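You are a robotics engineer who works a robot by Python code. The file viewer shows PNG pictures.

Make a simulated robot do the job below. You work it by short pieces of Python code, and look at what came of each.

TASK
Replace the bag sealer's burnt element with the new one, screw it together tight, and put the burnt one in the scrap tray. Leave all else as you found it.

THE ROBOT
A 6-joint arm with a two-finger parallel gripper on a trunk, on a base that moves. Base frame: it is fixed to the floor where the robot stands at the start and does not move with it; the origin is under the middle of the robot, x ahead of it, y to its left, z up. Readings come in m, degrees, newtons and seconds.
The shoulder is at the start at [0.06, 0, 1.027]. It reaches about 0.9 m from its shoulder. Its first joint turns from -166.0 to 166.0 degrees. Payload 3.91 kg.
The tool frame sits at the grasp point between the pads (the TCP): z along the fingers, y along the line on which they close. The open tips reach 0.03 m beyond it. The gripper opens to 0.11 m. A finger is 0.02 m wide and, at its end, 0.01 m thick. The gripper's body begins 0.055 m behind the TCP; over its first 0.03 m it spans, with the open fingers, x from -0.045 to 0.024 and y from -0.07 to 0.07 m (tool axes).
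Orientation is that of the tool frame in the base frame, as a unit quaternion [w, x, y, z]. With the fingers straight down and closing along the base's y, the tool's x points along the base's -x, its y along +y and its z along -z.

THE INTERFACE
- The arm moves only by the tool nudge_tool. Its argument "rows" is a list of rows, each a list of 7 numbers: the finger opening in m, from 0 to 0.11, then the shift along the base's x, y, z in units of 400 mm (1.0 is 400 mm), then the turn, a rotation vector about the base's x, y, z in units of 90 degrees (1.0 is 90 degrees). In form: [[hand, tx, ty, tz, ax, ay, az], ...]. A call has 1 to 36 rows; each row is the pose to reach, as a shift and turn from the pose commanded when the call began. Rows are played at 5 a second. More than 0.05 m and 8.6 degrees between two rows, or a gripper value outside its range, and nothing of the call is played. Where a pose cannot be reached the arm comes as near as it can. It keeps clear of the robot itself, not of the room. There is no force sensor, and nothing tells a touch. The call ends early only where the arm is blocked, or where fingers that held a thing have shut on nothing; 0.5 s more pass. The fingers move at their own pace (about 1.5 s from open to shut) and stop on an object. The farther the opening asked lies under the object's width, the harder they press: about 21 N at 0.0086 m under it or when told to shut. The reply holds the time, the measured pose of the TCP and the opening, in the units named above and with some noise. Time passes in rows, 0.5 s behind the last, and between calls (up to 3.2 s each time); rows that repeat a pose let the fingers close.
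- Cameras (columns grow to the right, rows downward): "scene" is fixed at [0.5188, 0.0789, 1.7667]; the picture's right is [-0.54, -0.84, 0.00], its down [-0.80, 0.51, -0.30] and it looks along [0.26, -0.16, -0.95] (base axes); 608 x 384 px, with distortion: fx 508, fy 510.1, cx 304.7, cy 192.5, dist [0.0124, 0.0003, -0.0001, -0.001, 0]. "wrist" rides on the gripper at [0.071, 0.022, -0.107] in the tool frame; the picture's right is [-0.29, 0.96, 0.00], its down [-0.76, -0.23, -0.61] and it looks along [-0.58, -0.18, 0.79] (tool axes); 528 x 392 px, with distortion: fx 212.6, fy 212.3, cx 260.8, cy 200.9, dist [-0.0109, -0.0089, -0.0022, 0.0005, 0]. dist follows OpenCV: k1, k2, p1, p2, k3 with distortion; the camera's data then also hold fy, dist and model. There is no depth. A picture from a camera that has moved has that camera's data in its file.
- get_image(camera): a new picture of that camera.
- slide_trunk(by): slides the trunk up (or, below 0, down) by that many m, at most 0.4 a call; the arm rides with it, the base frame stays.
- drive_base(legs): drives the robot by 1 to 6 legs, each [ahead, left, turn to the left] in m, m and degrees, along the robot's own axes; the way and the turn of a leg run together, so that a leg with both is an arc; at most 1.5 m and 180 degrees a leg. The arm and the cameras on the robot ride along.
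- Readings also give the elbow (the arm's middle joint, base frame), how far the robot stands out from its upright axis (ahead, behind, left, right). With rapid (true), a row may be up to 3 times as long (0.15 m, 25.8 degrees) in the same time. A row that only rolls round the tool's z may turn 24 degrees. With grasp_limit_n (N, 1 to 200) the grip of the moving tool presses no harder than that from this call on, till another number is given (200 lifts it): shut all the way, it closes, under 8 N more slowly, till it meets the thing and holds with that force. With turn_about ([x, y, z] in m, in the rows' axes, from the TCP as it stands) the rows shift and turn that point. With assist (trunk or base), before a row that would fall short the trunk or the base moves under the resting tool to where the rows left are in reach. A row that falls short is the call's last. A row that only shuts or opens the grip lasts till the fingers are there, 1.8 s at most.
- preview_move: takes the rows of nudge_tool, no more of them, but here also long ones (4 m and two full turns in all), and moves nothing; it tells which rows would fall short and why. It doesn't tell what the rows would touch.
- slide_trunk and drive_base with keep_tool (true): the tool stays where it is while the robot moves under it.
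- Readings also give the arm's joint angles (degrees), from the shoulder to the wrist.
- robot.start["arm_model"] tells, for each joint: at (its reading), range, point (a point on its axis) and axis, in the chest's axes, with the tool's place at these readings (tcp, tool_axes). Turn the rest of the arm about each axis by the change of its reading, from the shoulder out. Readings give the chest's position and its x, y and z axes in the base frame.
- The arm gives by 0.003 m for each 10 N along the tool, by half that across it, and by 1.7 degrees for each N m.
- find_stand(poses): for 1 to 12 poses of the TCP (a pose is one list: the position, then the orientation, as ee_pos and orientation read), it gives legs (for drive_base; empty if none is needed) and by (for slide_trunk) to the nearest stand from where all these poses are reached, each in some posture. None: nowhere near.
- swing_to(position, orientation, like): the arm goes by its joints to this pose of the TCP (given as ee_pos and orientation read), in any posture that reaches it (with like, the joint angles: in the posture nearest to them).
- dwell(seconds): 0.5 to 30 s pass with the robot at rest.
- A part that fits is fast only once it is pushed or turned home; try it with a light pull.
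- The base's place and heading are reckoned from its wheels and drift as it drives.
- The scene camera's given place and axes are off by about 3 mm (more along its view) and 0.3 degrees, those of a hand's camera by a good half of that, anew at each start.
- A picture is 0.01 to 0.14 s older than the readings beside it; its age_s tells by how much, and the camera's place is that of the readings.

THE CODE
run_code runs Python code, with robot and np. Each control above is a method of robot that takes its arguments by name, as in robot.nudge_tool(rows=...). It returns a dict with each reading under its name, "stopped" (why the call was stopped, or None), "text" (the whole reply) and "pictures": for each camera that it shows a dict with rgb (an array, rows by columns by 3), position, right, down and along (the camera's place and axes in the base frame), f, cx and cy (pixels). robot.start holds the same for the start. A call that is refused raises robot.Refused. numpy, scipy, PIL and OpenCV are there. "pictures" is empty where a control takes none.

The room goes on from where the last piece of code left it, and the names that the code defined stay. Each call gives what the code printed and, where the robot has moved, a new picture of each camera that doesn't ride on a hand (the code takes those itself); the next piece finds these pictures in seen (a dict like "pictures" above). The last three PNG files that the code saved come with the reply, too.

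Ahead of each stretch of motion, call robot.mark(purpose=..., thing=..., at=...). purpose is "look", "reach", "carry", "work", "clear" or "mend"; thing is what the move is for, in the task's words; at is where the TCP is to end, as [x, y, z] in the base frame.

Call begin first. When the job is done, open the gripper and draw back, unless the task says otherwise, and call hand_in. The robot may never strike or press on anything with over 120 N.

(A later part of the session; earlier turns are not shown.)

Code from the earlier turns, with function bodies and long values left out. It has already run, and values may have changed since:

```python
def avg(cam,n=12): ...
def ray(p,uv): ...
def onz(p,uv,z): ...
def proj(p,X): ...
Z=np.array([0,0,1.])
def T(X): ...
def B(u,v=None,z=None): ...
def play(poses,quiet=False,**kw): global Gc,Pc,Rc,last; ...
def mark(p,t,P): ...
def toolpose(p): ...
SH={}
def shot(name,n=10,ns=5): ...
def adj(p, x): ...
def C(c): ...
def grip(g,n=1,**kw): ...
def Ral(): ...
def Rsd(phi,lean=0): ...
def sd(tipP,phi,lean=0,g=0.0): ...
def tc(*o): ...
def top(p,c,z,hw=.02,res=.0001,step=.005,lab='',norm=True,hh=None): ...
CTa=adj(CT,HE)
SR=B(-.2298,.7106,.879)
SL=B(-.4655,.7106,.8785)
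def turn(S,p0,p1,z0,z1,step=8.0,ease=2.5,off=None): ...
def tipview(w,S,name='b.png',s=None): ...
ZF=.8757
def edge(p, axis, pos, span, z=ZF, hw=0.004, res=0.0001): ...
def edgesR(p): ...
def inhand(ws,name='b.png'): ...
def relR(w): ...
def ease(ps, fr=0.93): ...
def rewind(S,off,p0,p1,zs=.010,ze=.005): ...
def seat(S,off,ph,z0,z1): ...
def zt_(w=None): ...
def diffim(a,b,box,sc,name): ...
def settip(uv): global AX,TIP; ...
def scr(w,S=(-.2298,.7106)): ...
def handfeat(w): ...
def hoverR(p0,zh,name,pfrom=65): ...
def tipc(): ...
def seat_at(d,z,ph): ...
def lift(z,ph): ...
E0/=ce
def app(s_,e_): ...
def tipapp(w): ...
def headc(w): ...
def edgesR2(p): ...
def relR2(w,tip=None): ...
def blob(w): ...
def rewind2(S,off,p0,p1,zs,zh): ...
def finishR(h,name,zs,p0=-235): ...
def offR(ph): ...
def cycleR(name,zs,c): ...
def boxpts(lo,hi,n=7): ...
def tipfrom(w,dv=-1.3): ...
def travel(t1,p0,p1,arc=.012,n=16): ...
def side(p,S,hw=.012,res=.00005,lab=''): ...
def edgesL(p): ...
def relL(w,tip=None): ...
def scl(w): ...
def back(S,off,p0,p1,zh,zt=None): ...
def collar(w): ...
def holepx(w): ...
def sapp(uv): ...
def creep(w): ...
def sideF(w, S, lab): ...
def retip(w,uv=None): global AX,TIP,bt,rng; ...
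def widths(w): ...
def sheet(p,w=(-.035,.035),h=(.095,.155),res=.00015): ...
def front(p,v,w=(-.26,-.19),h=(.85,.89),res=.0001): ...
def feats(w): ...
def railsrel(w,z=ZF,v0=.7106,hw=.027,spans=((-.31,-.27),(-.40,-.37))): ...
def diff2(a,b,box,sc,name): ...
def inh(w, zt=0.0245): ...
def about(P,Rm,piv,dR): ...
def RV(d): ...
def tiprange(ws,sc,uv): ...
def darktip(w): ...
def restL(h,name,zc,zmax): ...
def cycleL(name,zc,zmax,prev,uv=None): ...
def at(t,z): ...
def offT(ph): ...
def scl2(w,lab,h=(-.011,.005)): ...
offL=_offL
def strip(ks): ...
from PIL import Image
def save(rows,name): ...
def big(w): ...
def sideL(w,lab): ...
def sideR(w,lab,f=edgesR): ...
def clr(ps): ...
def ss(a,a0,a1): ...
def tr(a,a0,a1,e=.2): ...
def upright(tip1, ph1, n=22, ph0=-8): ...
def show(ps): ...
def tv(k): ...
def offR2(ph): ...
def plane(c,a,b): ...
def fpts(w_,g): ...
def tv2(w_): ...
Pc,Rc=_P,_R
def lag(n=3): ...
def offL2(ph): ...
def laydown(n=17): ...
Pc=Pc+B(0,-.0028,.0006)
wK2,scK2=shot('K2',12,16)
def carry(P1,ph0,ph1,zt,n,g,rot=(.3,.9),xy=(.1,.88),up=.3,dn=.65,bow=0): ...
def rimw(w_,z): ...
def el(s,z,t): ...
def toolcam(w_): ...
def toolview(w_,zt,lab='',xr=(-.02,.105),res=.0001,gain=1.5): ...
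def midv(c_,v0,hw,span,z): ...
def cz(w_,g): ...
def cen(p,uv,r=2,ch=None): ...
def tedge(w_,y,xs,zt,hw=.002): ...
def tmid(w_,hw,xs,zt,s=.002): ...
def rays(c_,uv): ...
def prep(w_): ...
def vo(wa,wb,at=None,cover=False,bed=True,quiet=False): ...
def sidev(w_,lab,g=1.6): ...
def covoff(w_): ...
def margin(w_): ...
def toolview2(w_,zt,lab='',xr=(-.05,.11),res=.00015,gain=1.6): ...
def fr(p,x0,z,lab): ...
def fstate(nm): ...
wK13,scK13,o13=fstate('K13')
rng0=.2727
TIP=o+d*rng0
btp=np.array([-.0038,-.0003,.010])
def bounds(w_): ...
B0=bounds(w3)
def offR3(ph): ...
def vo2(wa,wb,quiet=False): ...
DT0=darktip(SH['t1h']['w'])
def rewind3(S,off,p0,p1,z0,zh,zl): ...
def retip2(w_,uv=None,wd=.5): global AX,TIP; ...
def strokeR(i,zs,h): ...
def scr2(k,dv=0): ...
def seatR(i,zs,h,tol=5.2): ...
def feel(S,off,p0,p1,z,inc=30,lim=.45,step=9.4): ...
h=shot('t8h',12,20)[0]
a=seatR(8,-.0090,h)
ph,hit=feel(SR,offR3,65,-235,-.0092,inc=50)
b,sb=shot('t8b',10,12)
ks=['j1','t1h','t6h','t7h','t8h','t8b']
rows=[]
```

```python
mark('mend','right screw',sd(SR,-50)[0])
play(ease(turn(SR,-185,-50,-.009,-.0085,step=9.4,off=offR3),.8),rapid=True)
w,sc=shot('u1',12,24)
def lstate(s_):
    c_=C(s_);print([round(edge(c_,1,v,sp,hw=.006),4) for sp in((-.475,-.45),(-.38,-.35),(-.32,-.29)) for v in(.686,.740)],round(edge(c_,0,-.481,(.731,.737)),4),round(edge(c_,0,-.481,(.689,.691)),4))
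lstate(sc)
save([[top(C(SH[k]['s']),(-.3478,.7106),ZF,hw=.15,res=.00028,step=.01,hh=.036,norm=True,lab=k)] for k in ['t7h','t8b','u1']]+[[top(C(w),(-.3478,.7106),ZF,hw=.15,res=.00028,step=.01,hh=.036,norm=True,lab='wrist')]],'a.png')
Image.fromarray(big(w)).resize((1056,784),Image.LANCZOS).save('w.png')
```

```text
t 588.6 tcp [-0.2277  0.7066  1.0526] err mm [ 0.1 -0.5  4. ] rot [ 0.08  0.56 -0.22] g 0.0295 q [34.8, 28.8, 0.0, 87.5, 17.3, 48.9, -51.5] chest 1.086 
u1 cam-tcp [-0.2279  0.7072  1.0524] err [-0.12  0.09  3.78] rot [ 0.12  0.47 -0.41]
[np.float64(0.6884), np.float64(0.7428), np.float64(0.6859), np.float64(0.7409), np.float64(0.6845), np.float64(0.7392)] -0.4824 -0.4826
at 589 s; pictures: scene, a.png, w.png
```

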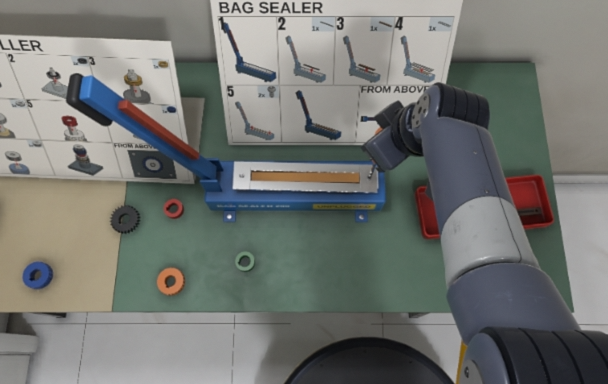

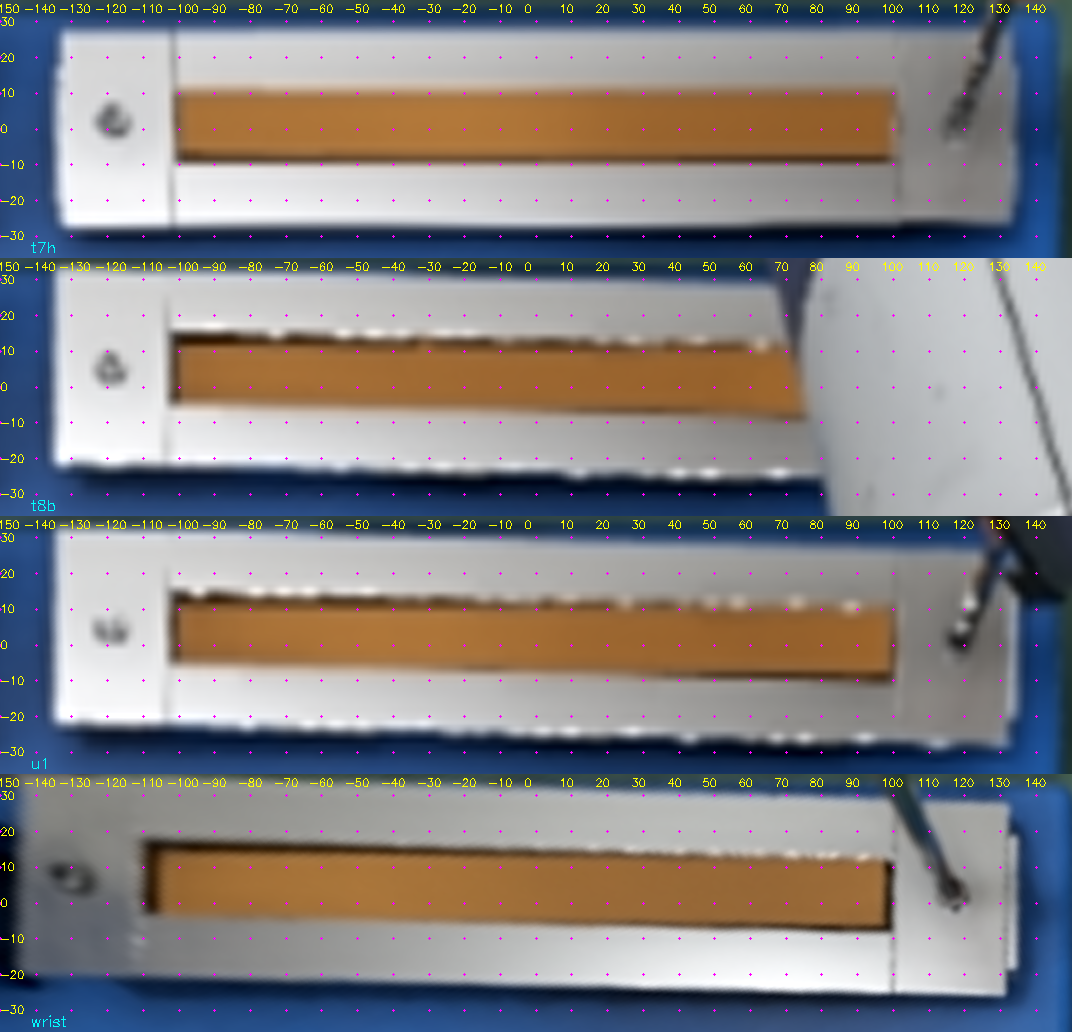

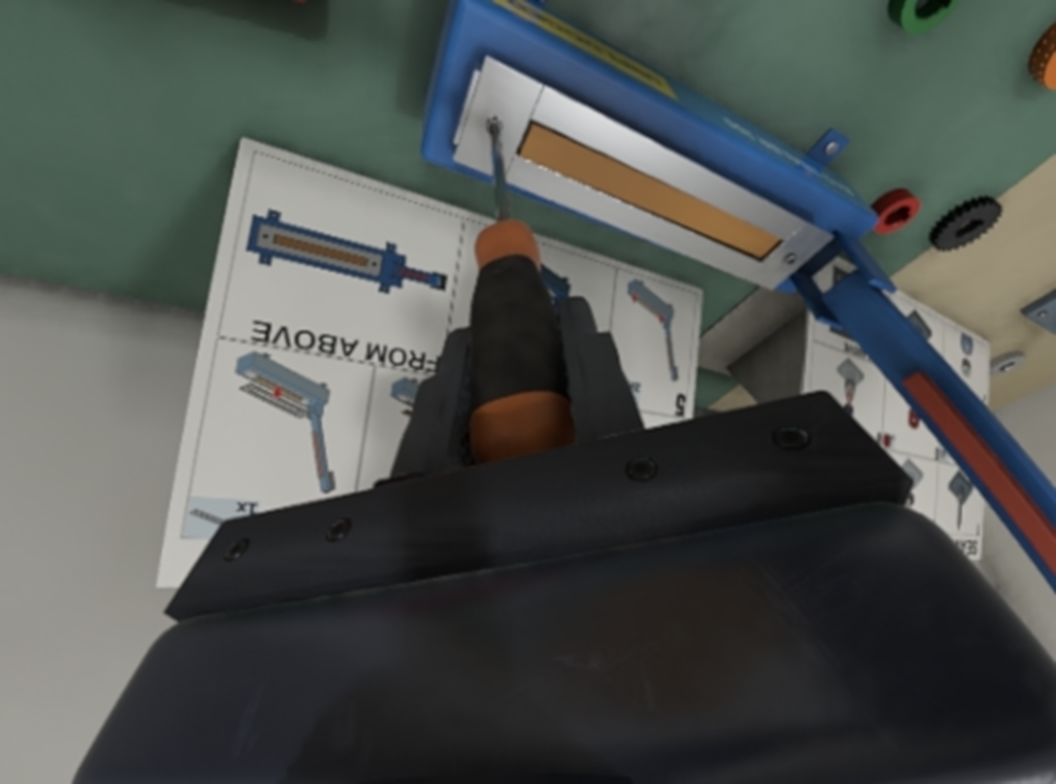

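```python
save([[top(C(SH[k]['w']),(-.3478,.7106),ZF,hw=.16,res=.0003,step=.01,hh=.033,norm=True,lab=k)] for k in ['l0','l2h','l3h','l4h','o1h']],'a.png')
print('f5 -> K2, K13');vo(SH['f5']['w'],wK2,bed=False);vo(SH['f5']['w'],wK13,bed=False)
for k in ['f5','G2','K2','K13']: print(k,inh(SH[k]['w']),[tmid(SH[k]['w'],.0095,xs,.020,.0018) for xs in((.02,.04),(.065,.085))])
print('orig tight seat vs now')
for k in ['9','13','16','n1a','t1b','t6b','t7b']:
    t,r=vo2(SH['9']['w'],SH[k]['w'],True);print(k,t.round(2),r.round(2),((bounds(SH[k]['w'])-B0)*1000).round(2))
```

```text
f5 -> K2, K13
vo n 10596 shift mm [-0.64  0.18 -1.01] rot [0.21 0.41 0.25] rms 0.06
vo n 10596 shift mm [-0.47  0.79 -1.62] rot [0.21 0.09 0.44] rms 0.08
f5 [[-27.02, 26.86, 53.88], [-27.13, 26.94, 54.07], [-27.22, 26.54, 53.77]] [(np.float64(0.26), np.float64(18.96)), (np.float64(0.08), np.float64(18.89))]
G2 [[-27.04, 26.91, 53.95], [-27.19, 27.0, 54.19], [-27.27, 26.56, 53.82]] [(np.float64(0.45), np.float64(18.64)), (np.float64(-0.31), np.float64(20.36))]
K2 [[-27.49, 26.94, 54.42], [-27.5, 26.98, 54.48], [-27.4, 26.6, 54.0]] [(np.float64(0.34), np.float64(19.18)), (np.float64(0.23), np.float64(19.28))]
K13 [[-27.71, 26.91, 54.62], [-27.77, 26.98, 54.75], [-27.78, 26.68, 54.46]] [(np.float64(0.13), np.float64(19.58)), (np.float64(-0.25), np.float64(19.59))]
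orig tight seat vs now
9 [ 0. -0. -0.] [-0.  0.  0.] [6.44 6.33]
13 [-0.17  0.58  1.2 ] [ 0.52 -0.45  0.46] [7.33 7.04]
16 [0.61 1.19 0.89] [ 0.5  -0.15  0.34] [8.21 7.98]
n1a [2.33 2.7  0.2 ] [  0.39  -0.91 -19.85] [4.38 3.17]
t1b [-0.24 -0.19 -4.98] [  0.39   0.15 -19.65] [0.45 0.52]
t6b [ 1.56 -2.69 -6.43] [  0.17  -0.23 -18.9 ] [4.42 6.08]
t7b [ 1.42 -2.51 -6.85] [  0.44  -0.07 -19.68] [5.39 7.01]
at 589 s; pictures: a.png
```

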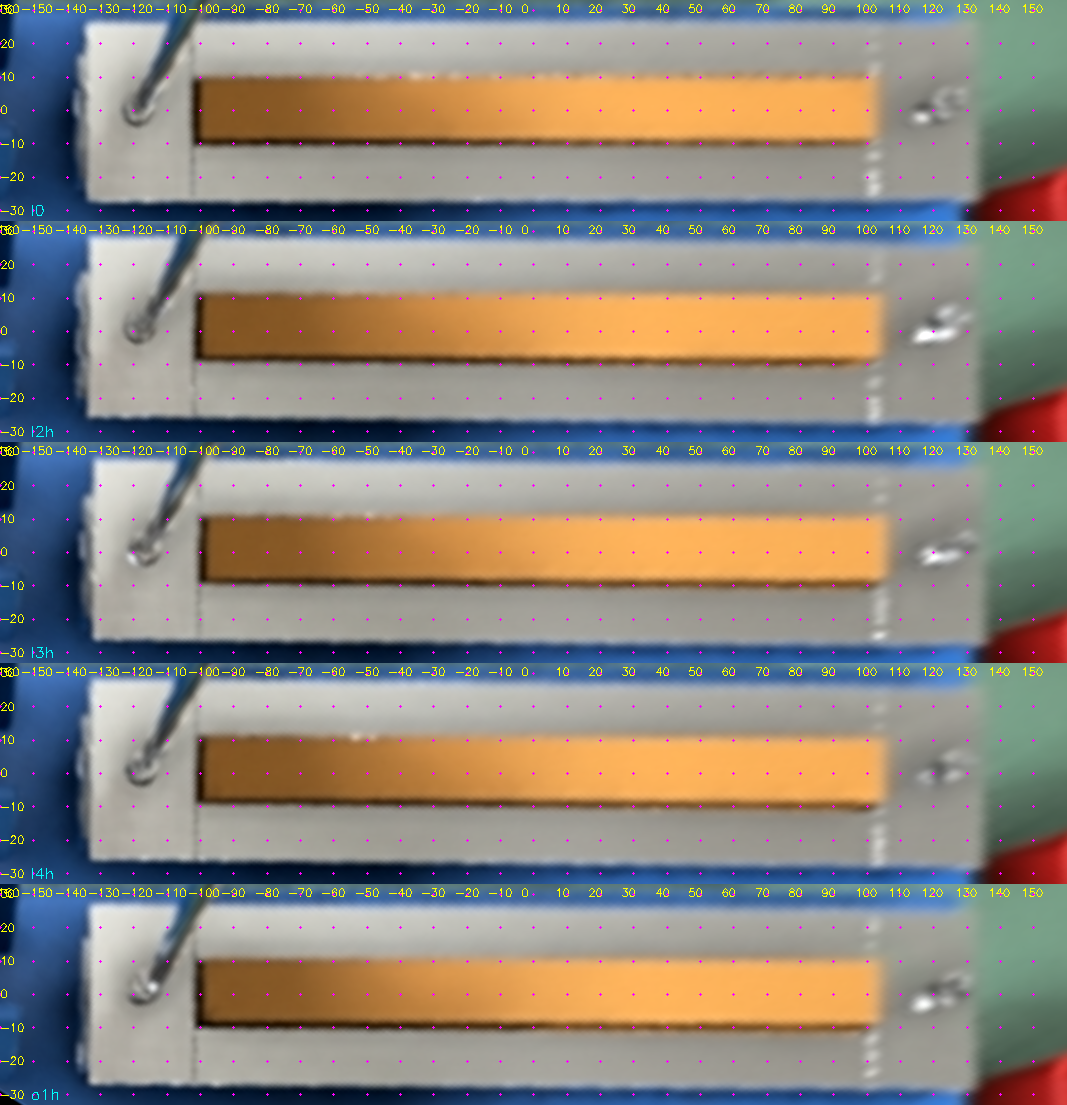

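```python
play(ease(turn(SR,-50,65,-.0085,-.008,step=9.4,off=offR3),.8),rapid=True)
w,sc=shot('u2',12,24);lstate(sc)
t,r=vo2(SH['t1a']['w'],w);print((bounds(w)-B0)*1000)
save([[top(C(SH[k]['s']),(-.3478,.7106),ZF,hw=.15,res=.00028,step=.01,hh=.036,norm=True,lab=k)] for k in ['t7h','u1','u2']]+[[top(C(SH[k]['w']),(-.3478,.7106),ZF,hw=.15,res=.00028,step=.01,hh=.036,norm=True,lab='wrist '+k)] for k in ['t7a','u2']],'a.png')
```

```text
t 592.1 tcp [-0.2291  0.7142  1.0538] err mm [0.4 0.8 4.7] rot [-0.33 -0.25 -0.12] g 0.0295 q [33.1, 47.0, 0.0, 57.2, 9.0, 94.1, -156.2] chest 1.086 
u2 cam-tcp [-0.2292  0.7136  1.0529] err [0.29 0.14 3.81] rot [-0.25 -0.31 -0.16]
[np.float64(0.685), np.float64(0.7398), np.float64(0.6837), np.float64(0.7389), np.float64(0.683), np.float64(0.7378)] -0.482 -0.4823
  vo n 12448 shift mm [-0.77 -2.29 -3.29] rot [-0.58 -0.55 -0.1 ] rms 0.26
[6.1872 8.1805]
at 592 s; pictures: scene, a.png
```

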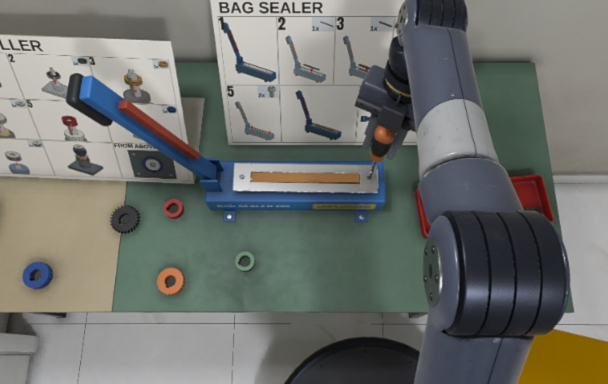

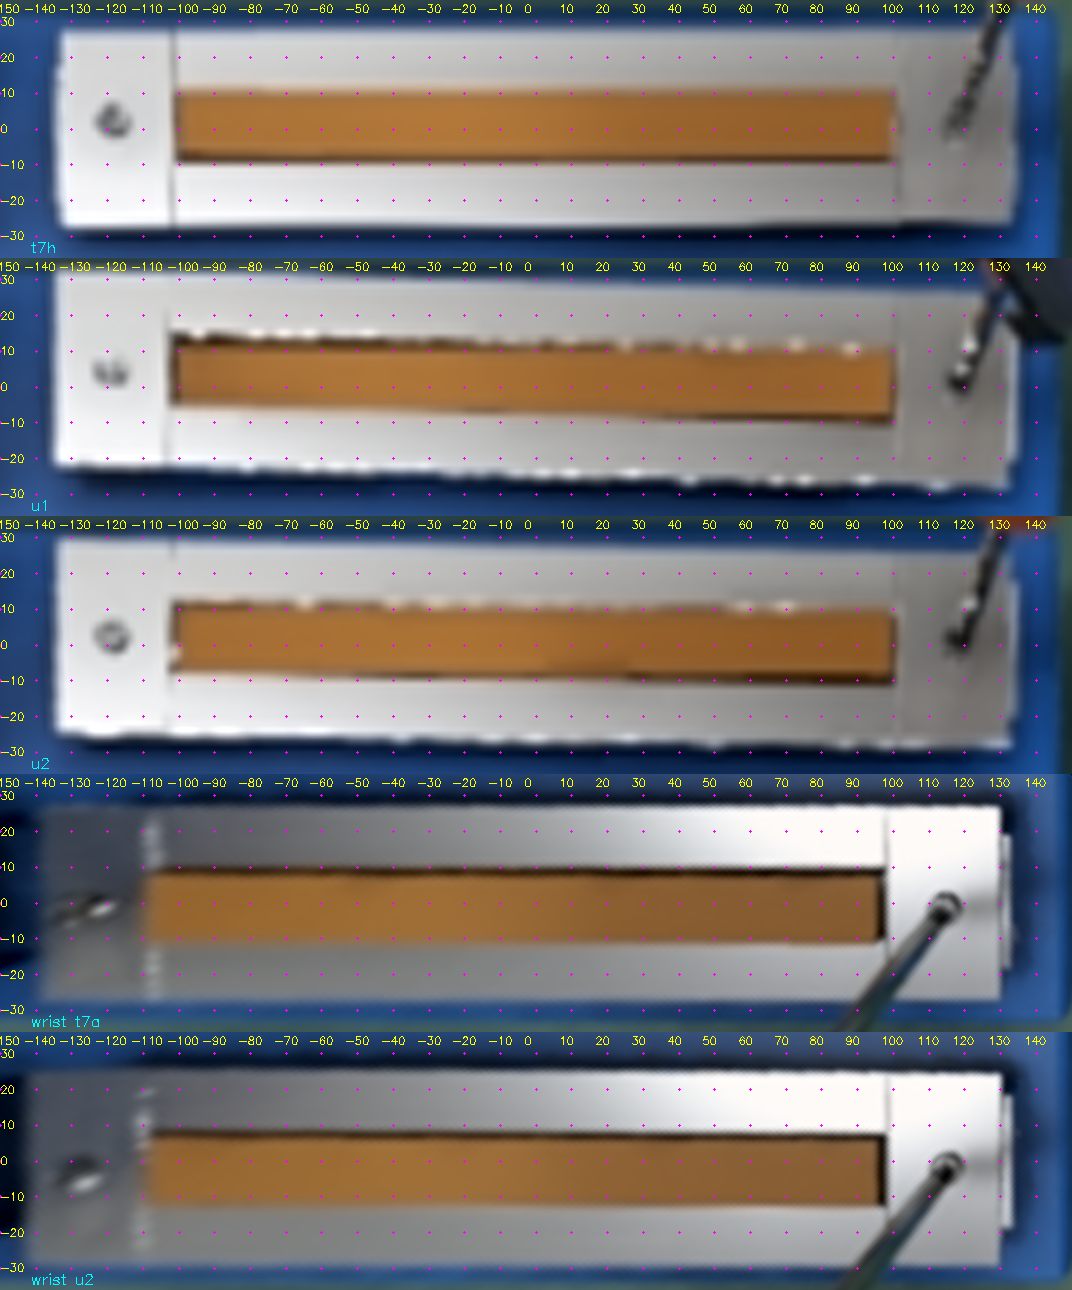

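```python
retip2(w,wd=0);print(proj(CTa,TIP))
o,d=ray(CTa,(247.9,61.0));TIP=o+d*(rng0+.0034);b_=btp+E0*.0026;AX=(TIP-b_)/np.linalg.norm(TIP-b_)
t0=tipc()
up=[sd(np.r_[t0[:2],.879+z],65) for z in (-.003,.004,.012)]
_P,_R=Pc,Rc;Pc,Rc=up[-1][0],up[-1][1]
ps=up+travel(SL+offL(100)+Z*.012,65,100,arc=.008,n=11)
Pc,Rc=_P,_R
print(clr(ps),clr(turn(SL,100,-105,-.004,-.004,off=offL)))
mark('reach','left screw',ps[-1][0])
play(ps,rapid=True)
h,sc=shot('v1h',12,20);retip2(h);relL(h);lstate(sc)
tipview(h,SL,'b.png',sc)
save([[tv(k) for k in ['u2','m6b','m6c','v1h']],[top(C(SH[k]['s']),(-.4656,.7103),.8828,hw=.009,res=.00009,step=.002,lab=k) for k in ['h1','K2','t7h','u1','u2']]],'a.png')
```

```text
extrap [248.67  60.52] dark [246.89  61.53]
  creep [6.19 8.18] TIP [0.0571 0.004  0.169 ]
[[248.6748  60.5175]]
0.0263 0.0163
 t 595.4 tcp [-0.4682  0.7128  1.0699] err mm [-0.8 -0.9  1.2] rot [-0.21  0.24 -0.3 ] g 0.0295 q [7.0, 59.3, 0.0, 31.7, 7.0, 108.1, -163.1] chest 1.0858 
v1h cam-tcp [-0.4683  0.7129  1.0696] err [-0.92 -0.82  0.98] rot [-0.24  0.24 -0.25]
  extrap [248.68  60.54] dark [246.78  61.36]
  creep [6.18 8.15] TIP [0.0569 0.0033 0.1689]
  edges [-0.4837 -0.4834  0.6805  0.736 ] tip-screw [-0.5 -0.6 13. ]
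[np.float64(0.6849), np.float64(0.7354), np.float64(0.6832), np.float64(0.7415), np.float64(0.6886), np.float64(0.7378)] -0.4824 -0.4819
tip-screw mm [-2.48 -2.87 12.96]
at 595 s; pictures: scene, b.png, c.png, a.png
```

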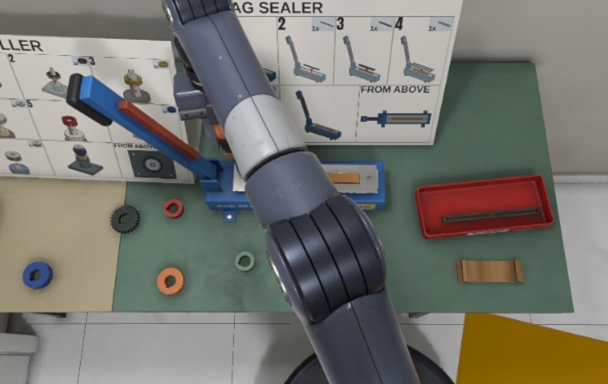

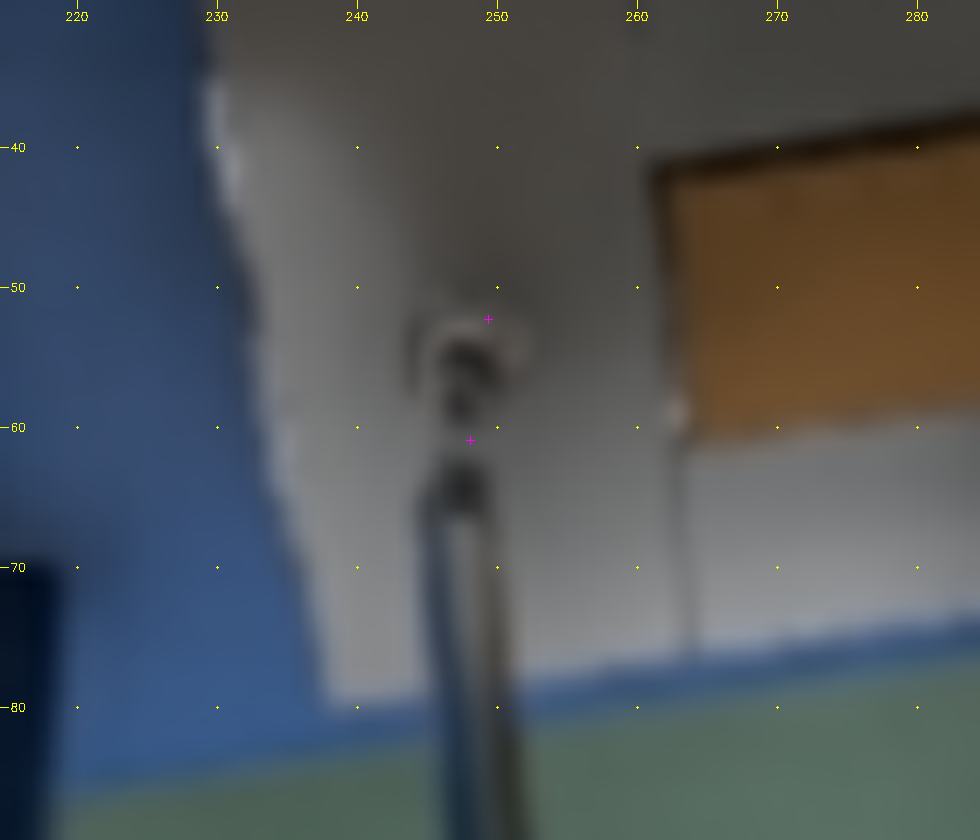

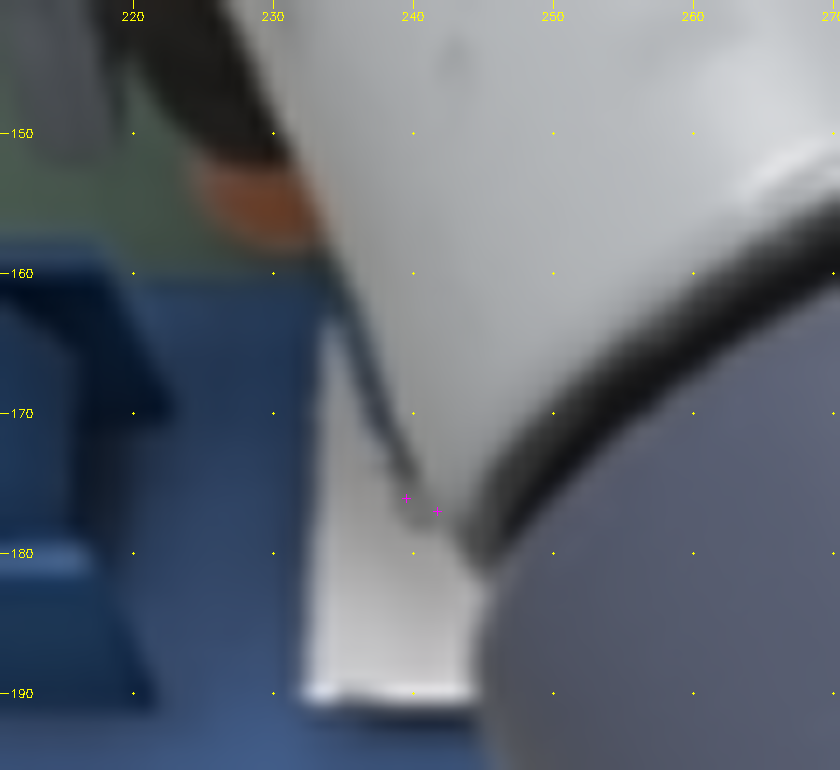

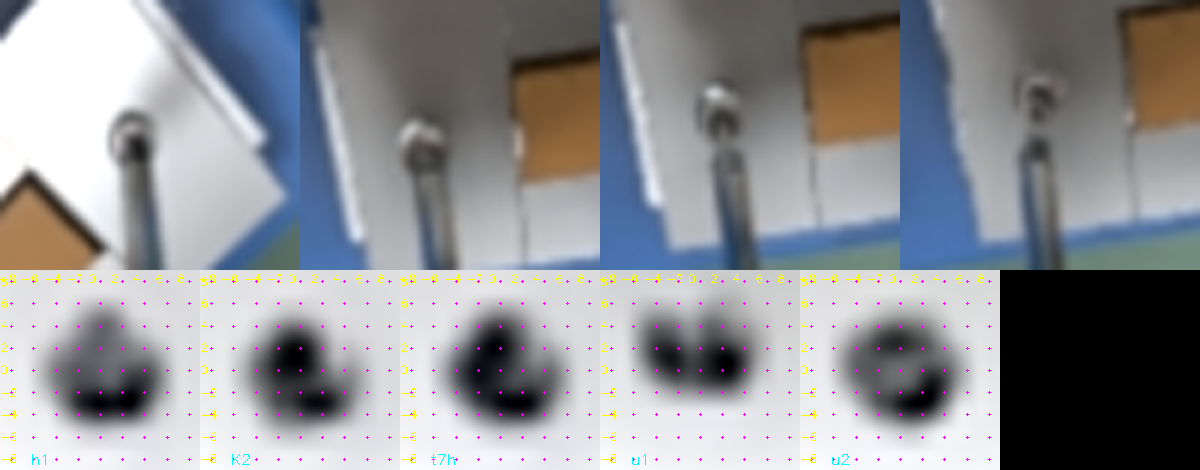

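```python
retip2(h,uv=(247.1,61.3))
def headoff(h_,uvh,uvs,dz):
    c_=C(h_);o,d=ray(c_,uvs);Xs=o+d*np.linalg.norm(TIP-CTa['position']);Xh=onz(c_,uvh,Xs[2]-dz);return T(Xs-Xh)
e1=headoff(h,(247.8,55.7),(247.1,62.3),.010);print(e1*1000);e=relL(h)
print('check on right t1h',headoff(SH['t1h']['w'],(248.3,60.3),(248.8,65.6),.00885)*1000,'true -0.69 -0.36')
print('m6c',headoff(SH['m6c']['w'],(244.5,57.8),(245.0,64.2),.015)*1000);vo2(SH['m6b']['w'],SH['m6c']['w'])
```

```text
creep [6.18 8.15] TIP [0.0569 0.0021 0.1688]
[-1.5841 -2.1271 10.    ]
  edges [-0.4837 -0.4834  0.6805  0.736 ] tip-screw [-1.6 -0.8 13.1]
check on right t1h [-0.9713 -1.1911  8.85  ] true -0.69 -0.36
m6c [-0.3639  0.0296 15.    ]
  vo n 12187 shift mm [-0.98  0.43 15.53] rot [ 0.12 -0.26  0.12] rms 0.26
at 595 s; pictures: none, as the robot has not moved
```

```python
mark('work','left screw',sd(SL,100)[0])
seat_at(B(.0016,.0015,0),-.0012,100)
a,_=shot('v1a',10,0);z=zt_(a);print('seated',z);relL(a);print(T(tipc()-SL)*1000)
save([[tv(k) for k in ['u2','m6b','v1h','v1a']]],'a.png')
assert z.mean()<3.8
def offL3(ph): return offL(ph)+B(np.interp(ph,[-105,30,100],[0,.0002,.0004]),np.interp(ph,[-105,30,100],[-.0003,.0005,.0012]),0)
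play(ease(turn(SL,100,-105,-.0016,-.0022,step=9.4,off=offL3),.8),rapid=True)
b,_=shot('v1b',10,0);print('end z',zt_(b),'lag',lag(),(bounds(b)-B0)*1000);relL(b)
save([[tv(k) for k in ['m6b','v1h','v1a','v1b']]],'a.png')
```

```text
v1a cam-tcp [-0.4665  0.7145  1.0579] err [ 0.22 -0.53  1.96] rot [-0.44  0.07 -0.25]
seated [1.1 0.8 0.3]
  edges [-0.4828 -0.4827  0.6802  0.7353] tip-screw [0.9 0.9 1.3]
[-0.3054  0.0468 -0.7   ]
 t 601.9 tcp [-0.4672  0.7066  1.0567] err mm [ 0.6 -0.2  2.3] rot [ 0.1  -0.2   0.04] g 0.0295 q [-1.3, 39.1, 0.0, 70.0, -18.1, 59.2, 56.6] chest 1.0858 
v1b cam-tcp [-0.4675  0.7063  1.0573] err [ 0.36 -0.41  2.84] rot [ 0.06 -0.22  0.08]
end z [-0.4  0.2 -0.9] lag 0.06961210168900671 [6.4684 8.305 ]
  edges [-0.4804 -0.4796  0.6854  0.7406] tip-screw [-1.9 -2.2  0.7]
at 602 s; pictures: scene, a.png
```

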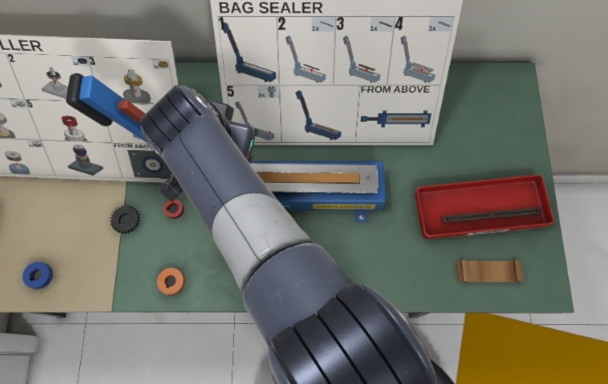

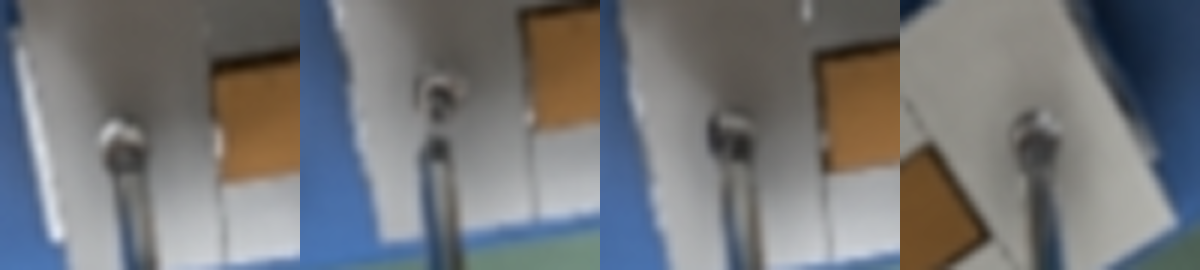

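```python
TIPr=TIP.copy();uvL=np.array([247.1,61.3]);bL=bounds(SH['v1a']['w']);bL0=bL.copy();rngL=np.linalg.norm(TIP-CTa['position'])
def retip3(w_):
    global TIP,AX,uvL,bL
    bb=bounds(w_);ue=uvL+np.array([-.08,-.62])*(bb[1]-bL[1])*1000;ud=darktip(w_)-DT0+np.array([249.5,65.7])
    uvL=ue+np.clip(ud-ue,-1,1)*.4;bL=bb;cr=(bb-bL0)[0];o,d=ray(CTa,uvL);TIP=o+d*(rngL+cr*.3)
    b_=btp+E0*(bb-B0)[0]*.6;AX=(TIP-b_)/np.linalg.norm(TIP-b_);print('  ext',ue.round(1),'dark',ud.round(1),'creep',((bb-B0)*1000).round(2))
def seatL(i,zs,zprev):
    play(rewind3(SL,offL3,-105,100,zprev,zs+.012,zs+.014),rapid=True,quiet=True)
    h_,_=shot('v%dh'%i,12,0);retip3(h_);ref=SH['v1a']['w'];t,r=vo2(ref,h_,True)
    e=t/1000+T(toolpose(ref)[1]@(TIP-TIPr));d=np.array([-.0004,-.0003])-e[:2];print('  off',(e*1000).round(2));assert np.linalg.norm(d)<.0035
    seat_at(B(d[0],d[1],0)*.85,zs,100)
    a_,_=shot('v%da'%i,10,0);t,r=vo2(ref,a_,True);e=t/1000+T(toolpose(ref)[1]@(TIP-TIPr));print('  seated',zt_(a_),'rel',(e*1000).round(2))
    return a_,e
def strokeL(i,zs,zprev,zmax):
    a_,e=seatL(i,zs,zprev);assert e[2]*1000<zmax,'not seated'
    play(ease(turn(SL,100,-105,zs,zs-.0005,step=9.4,off=offL3),.8),rapid=True,quiet=True)
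    b_,_=shot('v%db'%i,10,0);l=lag();t,r=vo2(SH['v1b']['w'],b_,True);cr=(bounds(b_)-bounds(SH['v1b']['w']))*1000
    print('  end z',zt_(b_),'lag',round(l,2),'hand dz',t[2].round(2),'creep',cr.round(2),'edges',edgesL(C(b_)));assert l<.45,'tight'
strokeL(2,-.0040,-.0022,1.0)
strokeL(3,-.0045,-.0045,0.6)
save([[tv(k) for k in ['v2h','v2a','v2b']],[tv(k) for k in ['v3h','v3a','v3b']]],'a.png')
```

```text
v2h cam-tcp [-0.4683  0.7159  1.0655] err [-1.29  1.03  0.91] rot [-0.2  -0.19 -0.14]
  ext [247.   60.8] dark [247.1  59.5] creep [6.79 8.94]
  off [-0.82  0.5   6.81]
v2a cam-tcp [-0.4693  0.7125  1.0593] err [-2.64 -0.81  5.68] rot [-0.36 -0.13 -0.31]
  seated [-0.1  1.7  0. ] rel [-0.75 -0.04 -0.61]
v2b cam-tcp [-0.4695  0.7073  1.0564] err [-2.34 -0.8   3.76] rot [-0.17 -0.36 -0.2 ]
  end z [-1.7 -1.2 -1.2] lag -0.22 hand dz 0.05 creep [0.54 0.83] edges [-0.4827 -0.4818  0.6838  0.7389]
v3h cam-tcp [-0.4682  0.7137  1.0638] err [-1.12  0.34 -0.79] rot [-0.37 -0.02 -0.06]
  ext [247.   59.9] dark [247.2  58.7] creep [7.3  9.81]
  off [-0.9   0.3   6.72]
v3a cam-tcp [-0.4675  0.7142  1.0585] err [-0.97  0.94  4.88] rot [-0.35  0.08 -0.01]
  seated [0.1 0.4 0.7] rel [-0.36  0.19 -1.12]
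v3b cam-tcp [-0.4671  0.7072  1.0573] err [-0.06 -1.2   4.68] rot [-0.08 -0.23 -0.02]
  end z [-2.  -0.8 -1.3] lag 0.0 hand dz -0.42 creep [1.07 1.71] edges [-0.4806 -0.4795  0.6842  0.7395]
at 621 s; pictures: scene, a.png
```

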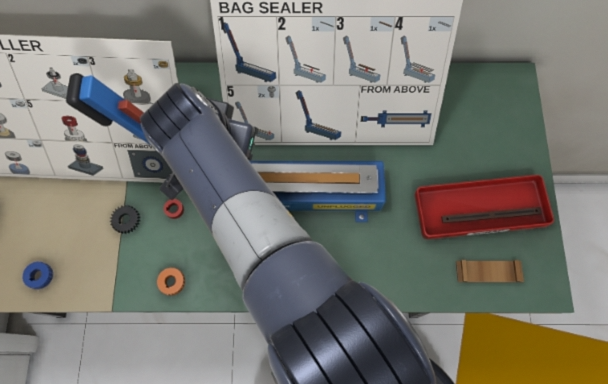

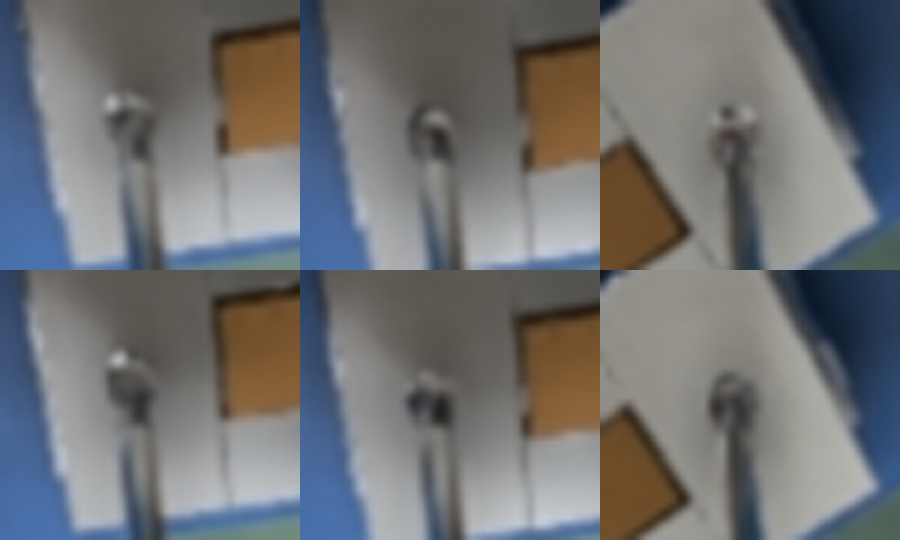

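```python
zp=-.005
for i,zs,zm in [(4,-.0050,-.1),(5,-.0055,-.5),(6,-.0060,-.9),(7,-.0066,-1.3)]:
    strokeL(i,zs,zp,zm);zp=zs-.0005
sc=avg('scene',12);c_=C(sc);print([round(edge(c_,1,v,sp,hw=.004),4) for sp in((-.38,-.35),(-.25,-.225)) for v in(.684,.738)])
save([[tv('v%d%s'%(i,s)) for i in range(4,8)] for s in 'ab'],'a.png')
save([[tv2(SH[k]['w']) for k in ['t1a','v7b']]],'c.png')
```

```text
v4h cam-tcp [-0.4679  0.7128  1.0664] err [-0.83 -0.23  1.8 ] rot [-0.41  0.26 -0.13]
  ext [247.   58.9] dark [247.1  59.3] creep [ 7.84 10.71]
  off [-1.76 -0.48  6.65]
v4a cam-tcp [-0.4665  0.7122  1.0576] err [-0.53 -0.94  4.18] rot [-0.42  0.23 -0.35]
  seated [-0.8 -0.8 -0.6] rel [-0.16 -0.43 -1.82]
v4b cam-tcp [-0.4668  0.7087  1.0562] err [0.05 0.02 3.82] rot [ 0.07 -0.25 -0.04]
  end z [-2.2 -2.2 -2.9] lag -0.05 hand dz -0.59 creep [1.52 2.62] edges [-0.4808 -0.4798  0.6854  0.7403]
v5h cam-tcp [-0.4687  0.7127  1.0652] err [-1.6  -0.01  0.78] rot [-0.1  -0.05 -0.12]
  ext [247.   58.5] dark [246.2  56.7] creep [ 8.3  11.62]
  off [-1.6   1.29  5.81]
v5a cam-tcp [-0.4668  0.7112  1.0567] err [-0.41 -0.74  3.31] rot [-0.09  0.1  -0.14]
  seated [-0.8 -2.2  0.1] rel [-0.35 -0.33 -2.43]
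v5b cam-tcp [-0.4678  0.7085  1.0544] err [-1.09 -0.41  2.04] rot [ 0.09 -0.06 -0.37]
  end z [-2.9 -4.5 -1.7] lag -0.36 hand dz -0.57 creep [2.06 3.66] edges [-0.4827 -0.4818  0.6847  0.7392]
v6h cam-tcp [-0.4684  0.7115  1.065 ] err [-1.28 -0.96  0.59] rot [-0.35  0.06 -0.11]
  ext [246.6  57.5] dark [246.5  56.2] creep [ 8.83 12.57]
  off [-1.74  0.05  5.16]
v6a cam-tcp [-0.4673  0.7135  1.0571] err [-1.33  0.83  3.74] rot [-0.59  0.2  -0.29]
  seated [-1.8 -2.2 -2.6] rel [-0.07 -0.22 -2.95]
v6b cam-tcp [-0.4667  0.7081  1.058 ] err [-0.12 -1.04  5.59] rot [ 0.19 -0.19  0.  ]
  end z [-3.4 -1.4 -4.5] lag 0.0 hand dz -0.79 creep [2.56 4.46] edges [-0.4807 -0.4798  0.6853  0.7404]
v7h cam-tcp [-0.4684  0.7134  1.0645] err [-1.24  1.19  0.27] rot [-0.25 -0.11 -0.13]
  ext [246.5  56.5] dark [246.5  54.7] creep [ 9.36 13.51]
  off [-1.11  0.5   4.67]
v7a cam-tcp [-0.4664  0.7118  1.0568] err [ 0.1  -0.2   3.53] rot [-0.39 -0.05 -0.24]
  seated [-2.9 -3.1 -3.3] rel [-0.23 -0.45 -3.84]
v7b cam-tcp [-0.4669  0.7075  1.0565] err [-0.49 -1.93  4.2 ] rot [-0.03 -0.17 -0.28]
  end z [-4.  -3.4 -4.8] lag -0.26 hand dz -0.81 creep [3.14 5.43] edges [-0.481  -0.4804  0.6833  0.7381]
[np.float64(0.683), np.float64(0.738), np.float64(0.6815), np.float64(0.7369)]
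at 658 s; pictures: scene, a.png, c.png
```

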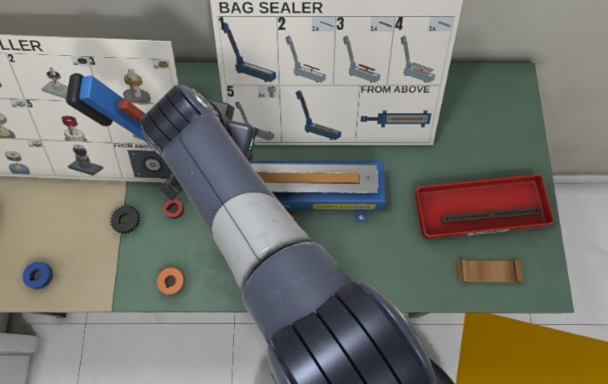

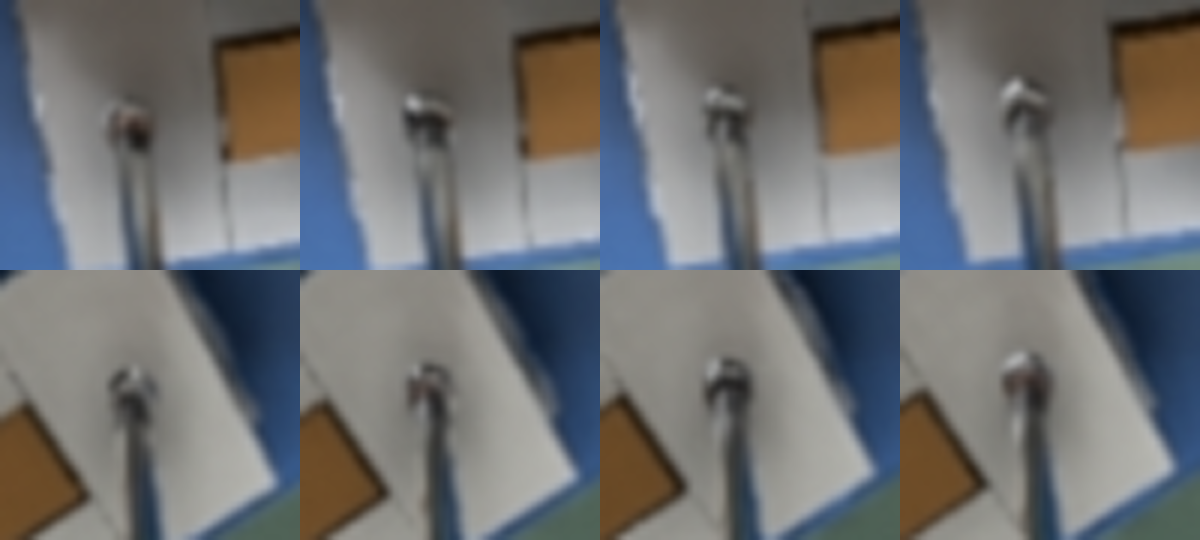

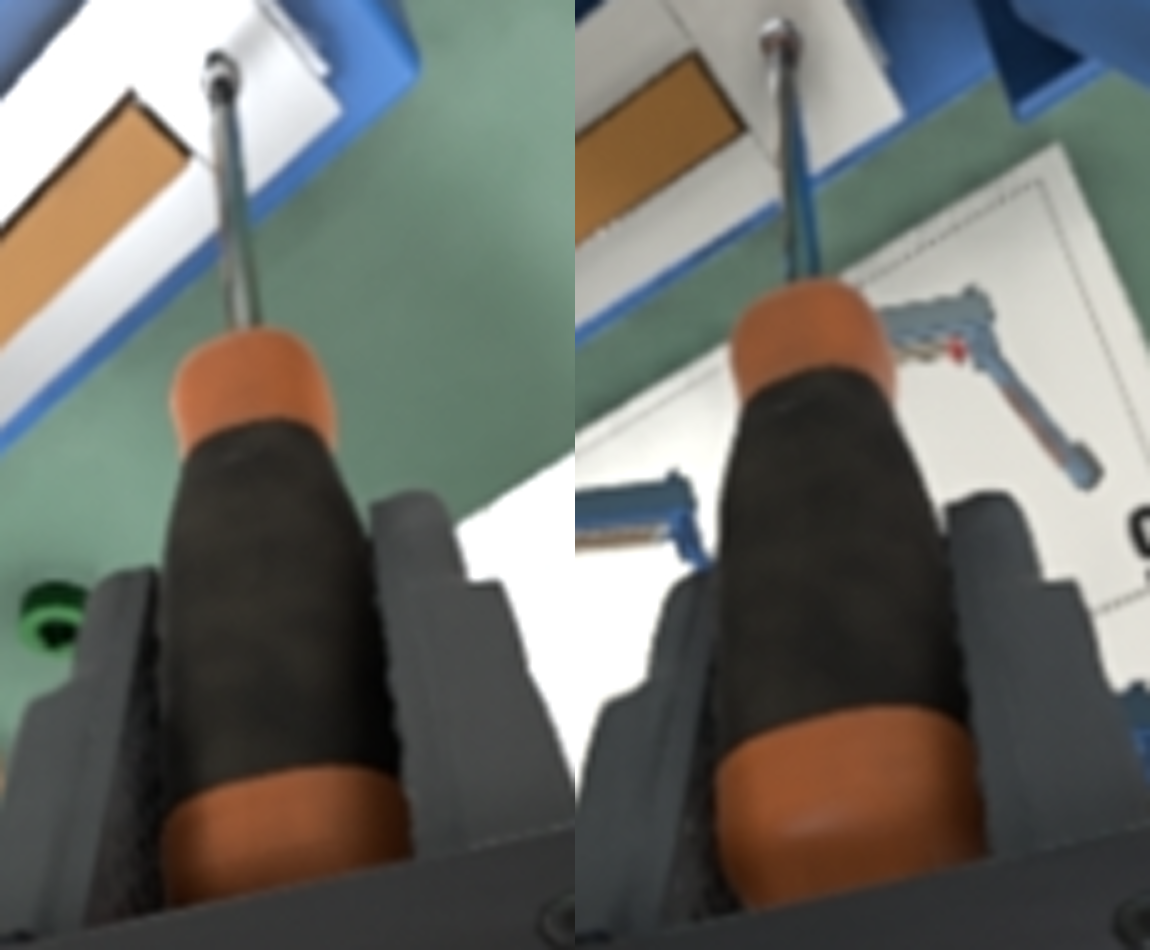

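```python
strokeL(8,-.0076,zp,-2.8)
def report(i):
    b_,s_=shot('v%db'%i,10,12);c_=C(s_)
    if abs(ph+105)<1:
        t,r=vo2(SH['v1b']['w'],b_,True);print('  hand dz',t[2].round(2),'creep',((bounds(b_)-bounds(SH['v1b']['w']))*1000).round(2))
    print('  scene',[round(edge(c_,1,v,sp,hw=.004),4) for sp in((-.38,-.35),(-.25,-.225)) for v in(.684,.738)])
a,e=seatL(9,-.0084,-.0081);assert e[2]<-.0033
ph,hit=feel(SL,offL3,100,-105,-.0087,inc=103);report(9)
save([[top(C(SH[k]['w']),(-.3478,.7106),ZF,hw=.16,res=.0003,step=.01,hh=.033,norm=True,lab=k)] for k in ['l1a','v1b','v7b','v8b','v9b']],'a.png')
```

```text
v8h cam-tcp [-0.4693  0.7108  1.0654] err [-2.15 -1.06  1.65] rot [-0.35 -0.2  -0.08]
  ext [246.4  55.5] dark [245.4  53.2] creep [ 9.93 14.43]
  off [-1.64  0.03  3.5 ]
v8a cam-tcp [-0.4672  0.7124  1.0565] err [-0.74  0.28  3.78] rot [-0.49  0.06 -0.29]
  seated [-3.8 -3.8 -3.2] rel [-0.65 -0.3  -4.58]
v8b cam-tcp [-0.4671  0.7079  1.0552] err [-0.78 -1.79  3.47] rot [-0.13 -0.13 -0.13]
  end z [-5.2 -5.1 -5.6] lag -0.13 hand dz -1.02 creep [3.66 6.33] edges [-0.4817 -0.481   0.6831  0.7376]
v9h cam-tcp [-0.468   0.7111  1.0628] err [-0.79 -0.47 -0.7 ] rot [-0.34  0.06 -0.36]
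  ext [246.   54.6] dark [245.5  53. ] creep [10.4  15.32]
  off [-0.98 -0.18  2.17]
v9a cam-tcp [-0.4689  0.7115  1.0567] err [-2.02 -0.46  4.25] rot [-0.41 -0.16  0.04]
  seated [-4.8 -4.1 -3.5] rel [-0.49 -0.18 -5.14]
ph -3 lag 0.06 z [-5.8 -5.5] g 0.0295
ph -105 lag -0.03 z [-4.3 -5.5] g 0.0295
v9b cam-tcp [-0.4657  0.7091  1.0553] err [ 0.43 -0.77  3.7 ] rot [-0.18 -0.01 -0.05]
  hand dz -1.27 creep [4.11 7.35]
  scene [np.float64(0.683), np.float64(0.738), np.float64(0.6815), np.float64(0.7369)]
at 677 s; pictures: scene, a.png
```

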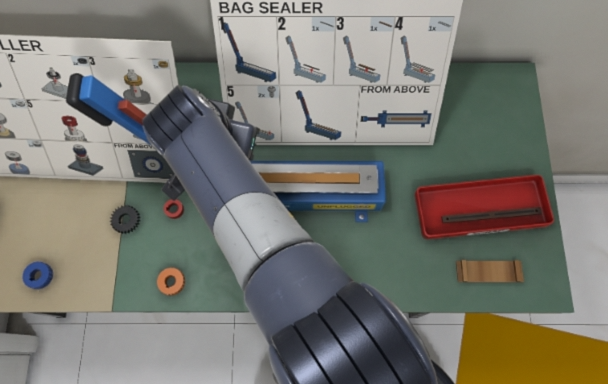

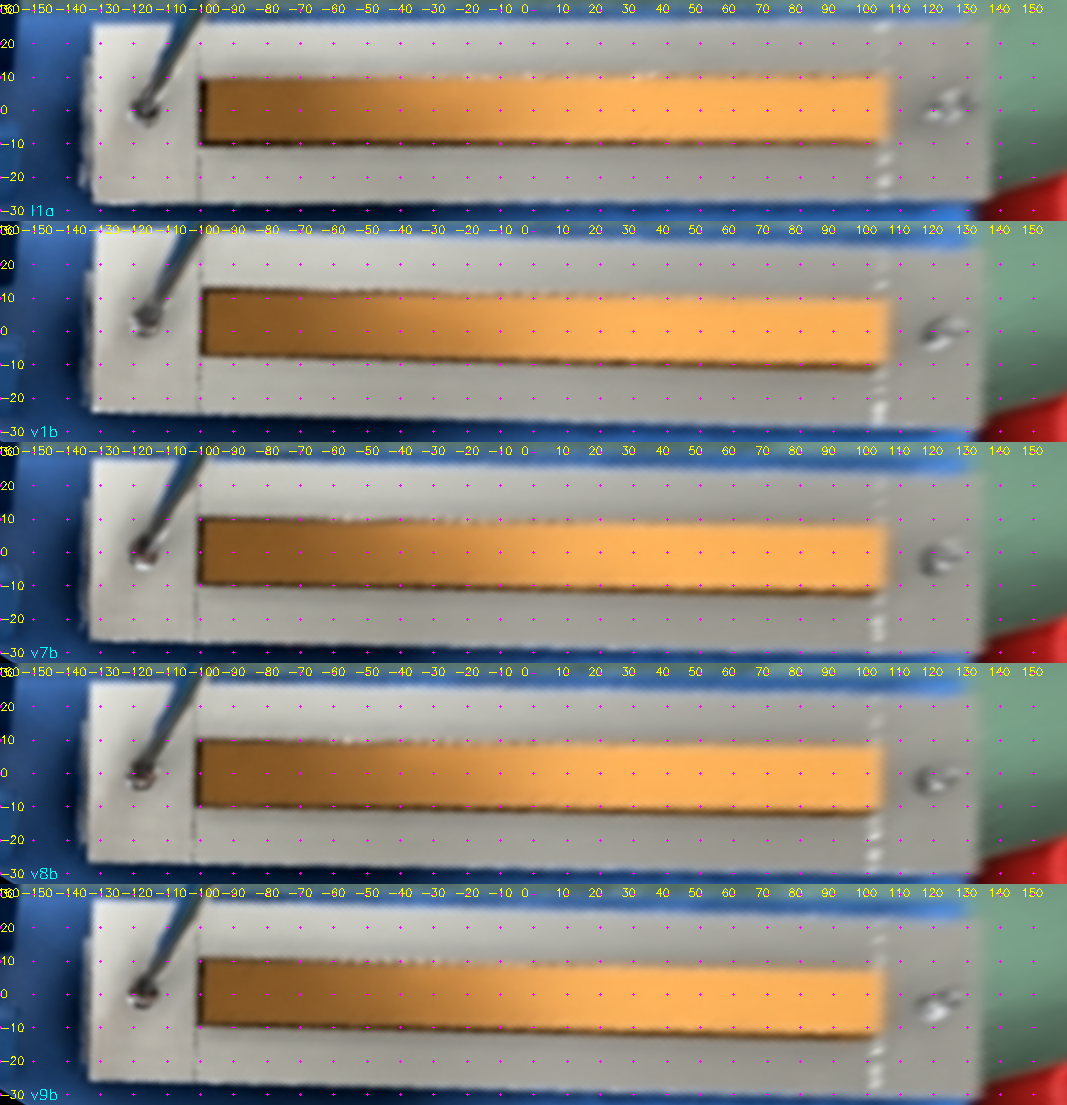

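```python
def relsealer(w_):
    c_=C(w_);e=edgesL(c_);sp=(-.46,-.42)
    back=T(c_['position'])[1]>.71
    s=edge(c_,1,.6686 if back else .752,sp,z=.858,hw=.005)
    return round((e[2:].mean()-s)*1000,2)
for nm,ka,kb in [('orig','l1b','l1a'),('orig','l6b','l6a'),('m','m3b','m3a')]+[('v%d'%i,'v%da'%(i+1),'v%db'%i) for i in range(1,9)]+[('v9','v9a','v9b')]:
    x,y=relsealer(SH[ka]['w']),relsealer(SH[kb]['w']);print(nm,x,y,'diff',round(y-x,2),'mean',round((x+y)/2,2))
```

```text
orig 37.31 -37.61 diff -74.92 mean -0.15
orig 36.65 -35.76 diff -72.41 mean 0.45
m 41.72 -36.4 diff -78.12 mean 2.66
v1 38.03 -36.73 diff -74.76 mean 0.65
v2 37.4 -36.45 diff -73.85 mean 0.47
v3 37.23 -36.52 diff -73.75 mean 0.35
v4 36.87 -36.31 diff -73.18 mean 0.28
v5 37.11 -36.12 diff -73.23 mean 0.5
v6 36.92 -36.47 diff -73.39 mean 0.23
v7 36.95 -36.82 diff -73.77 mean 0.07
v8 36.87 -37.02 diff -73.89 mean -0.08
v9 36.87 -36.62 diff -73.49 mean 0.12
at 677 s; pictures: none, as the robot has not moved
```

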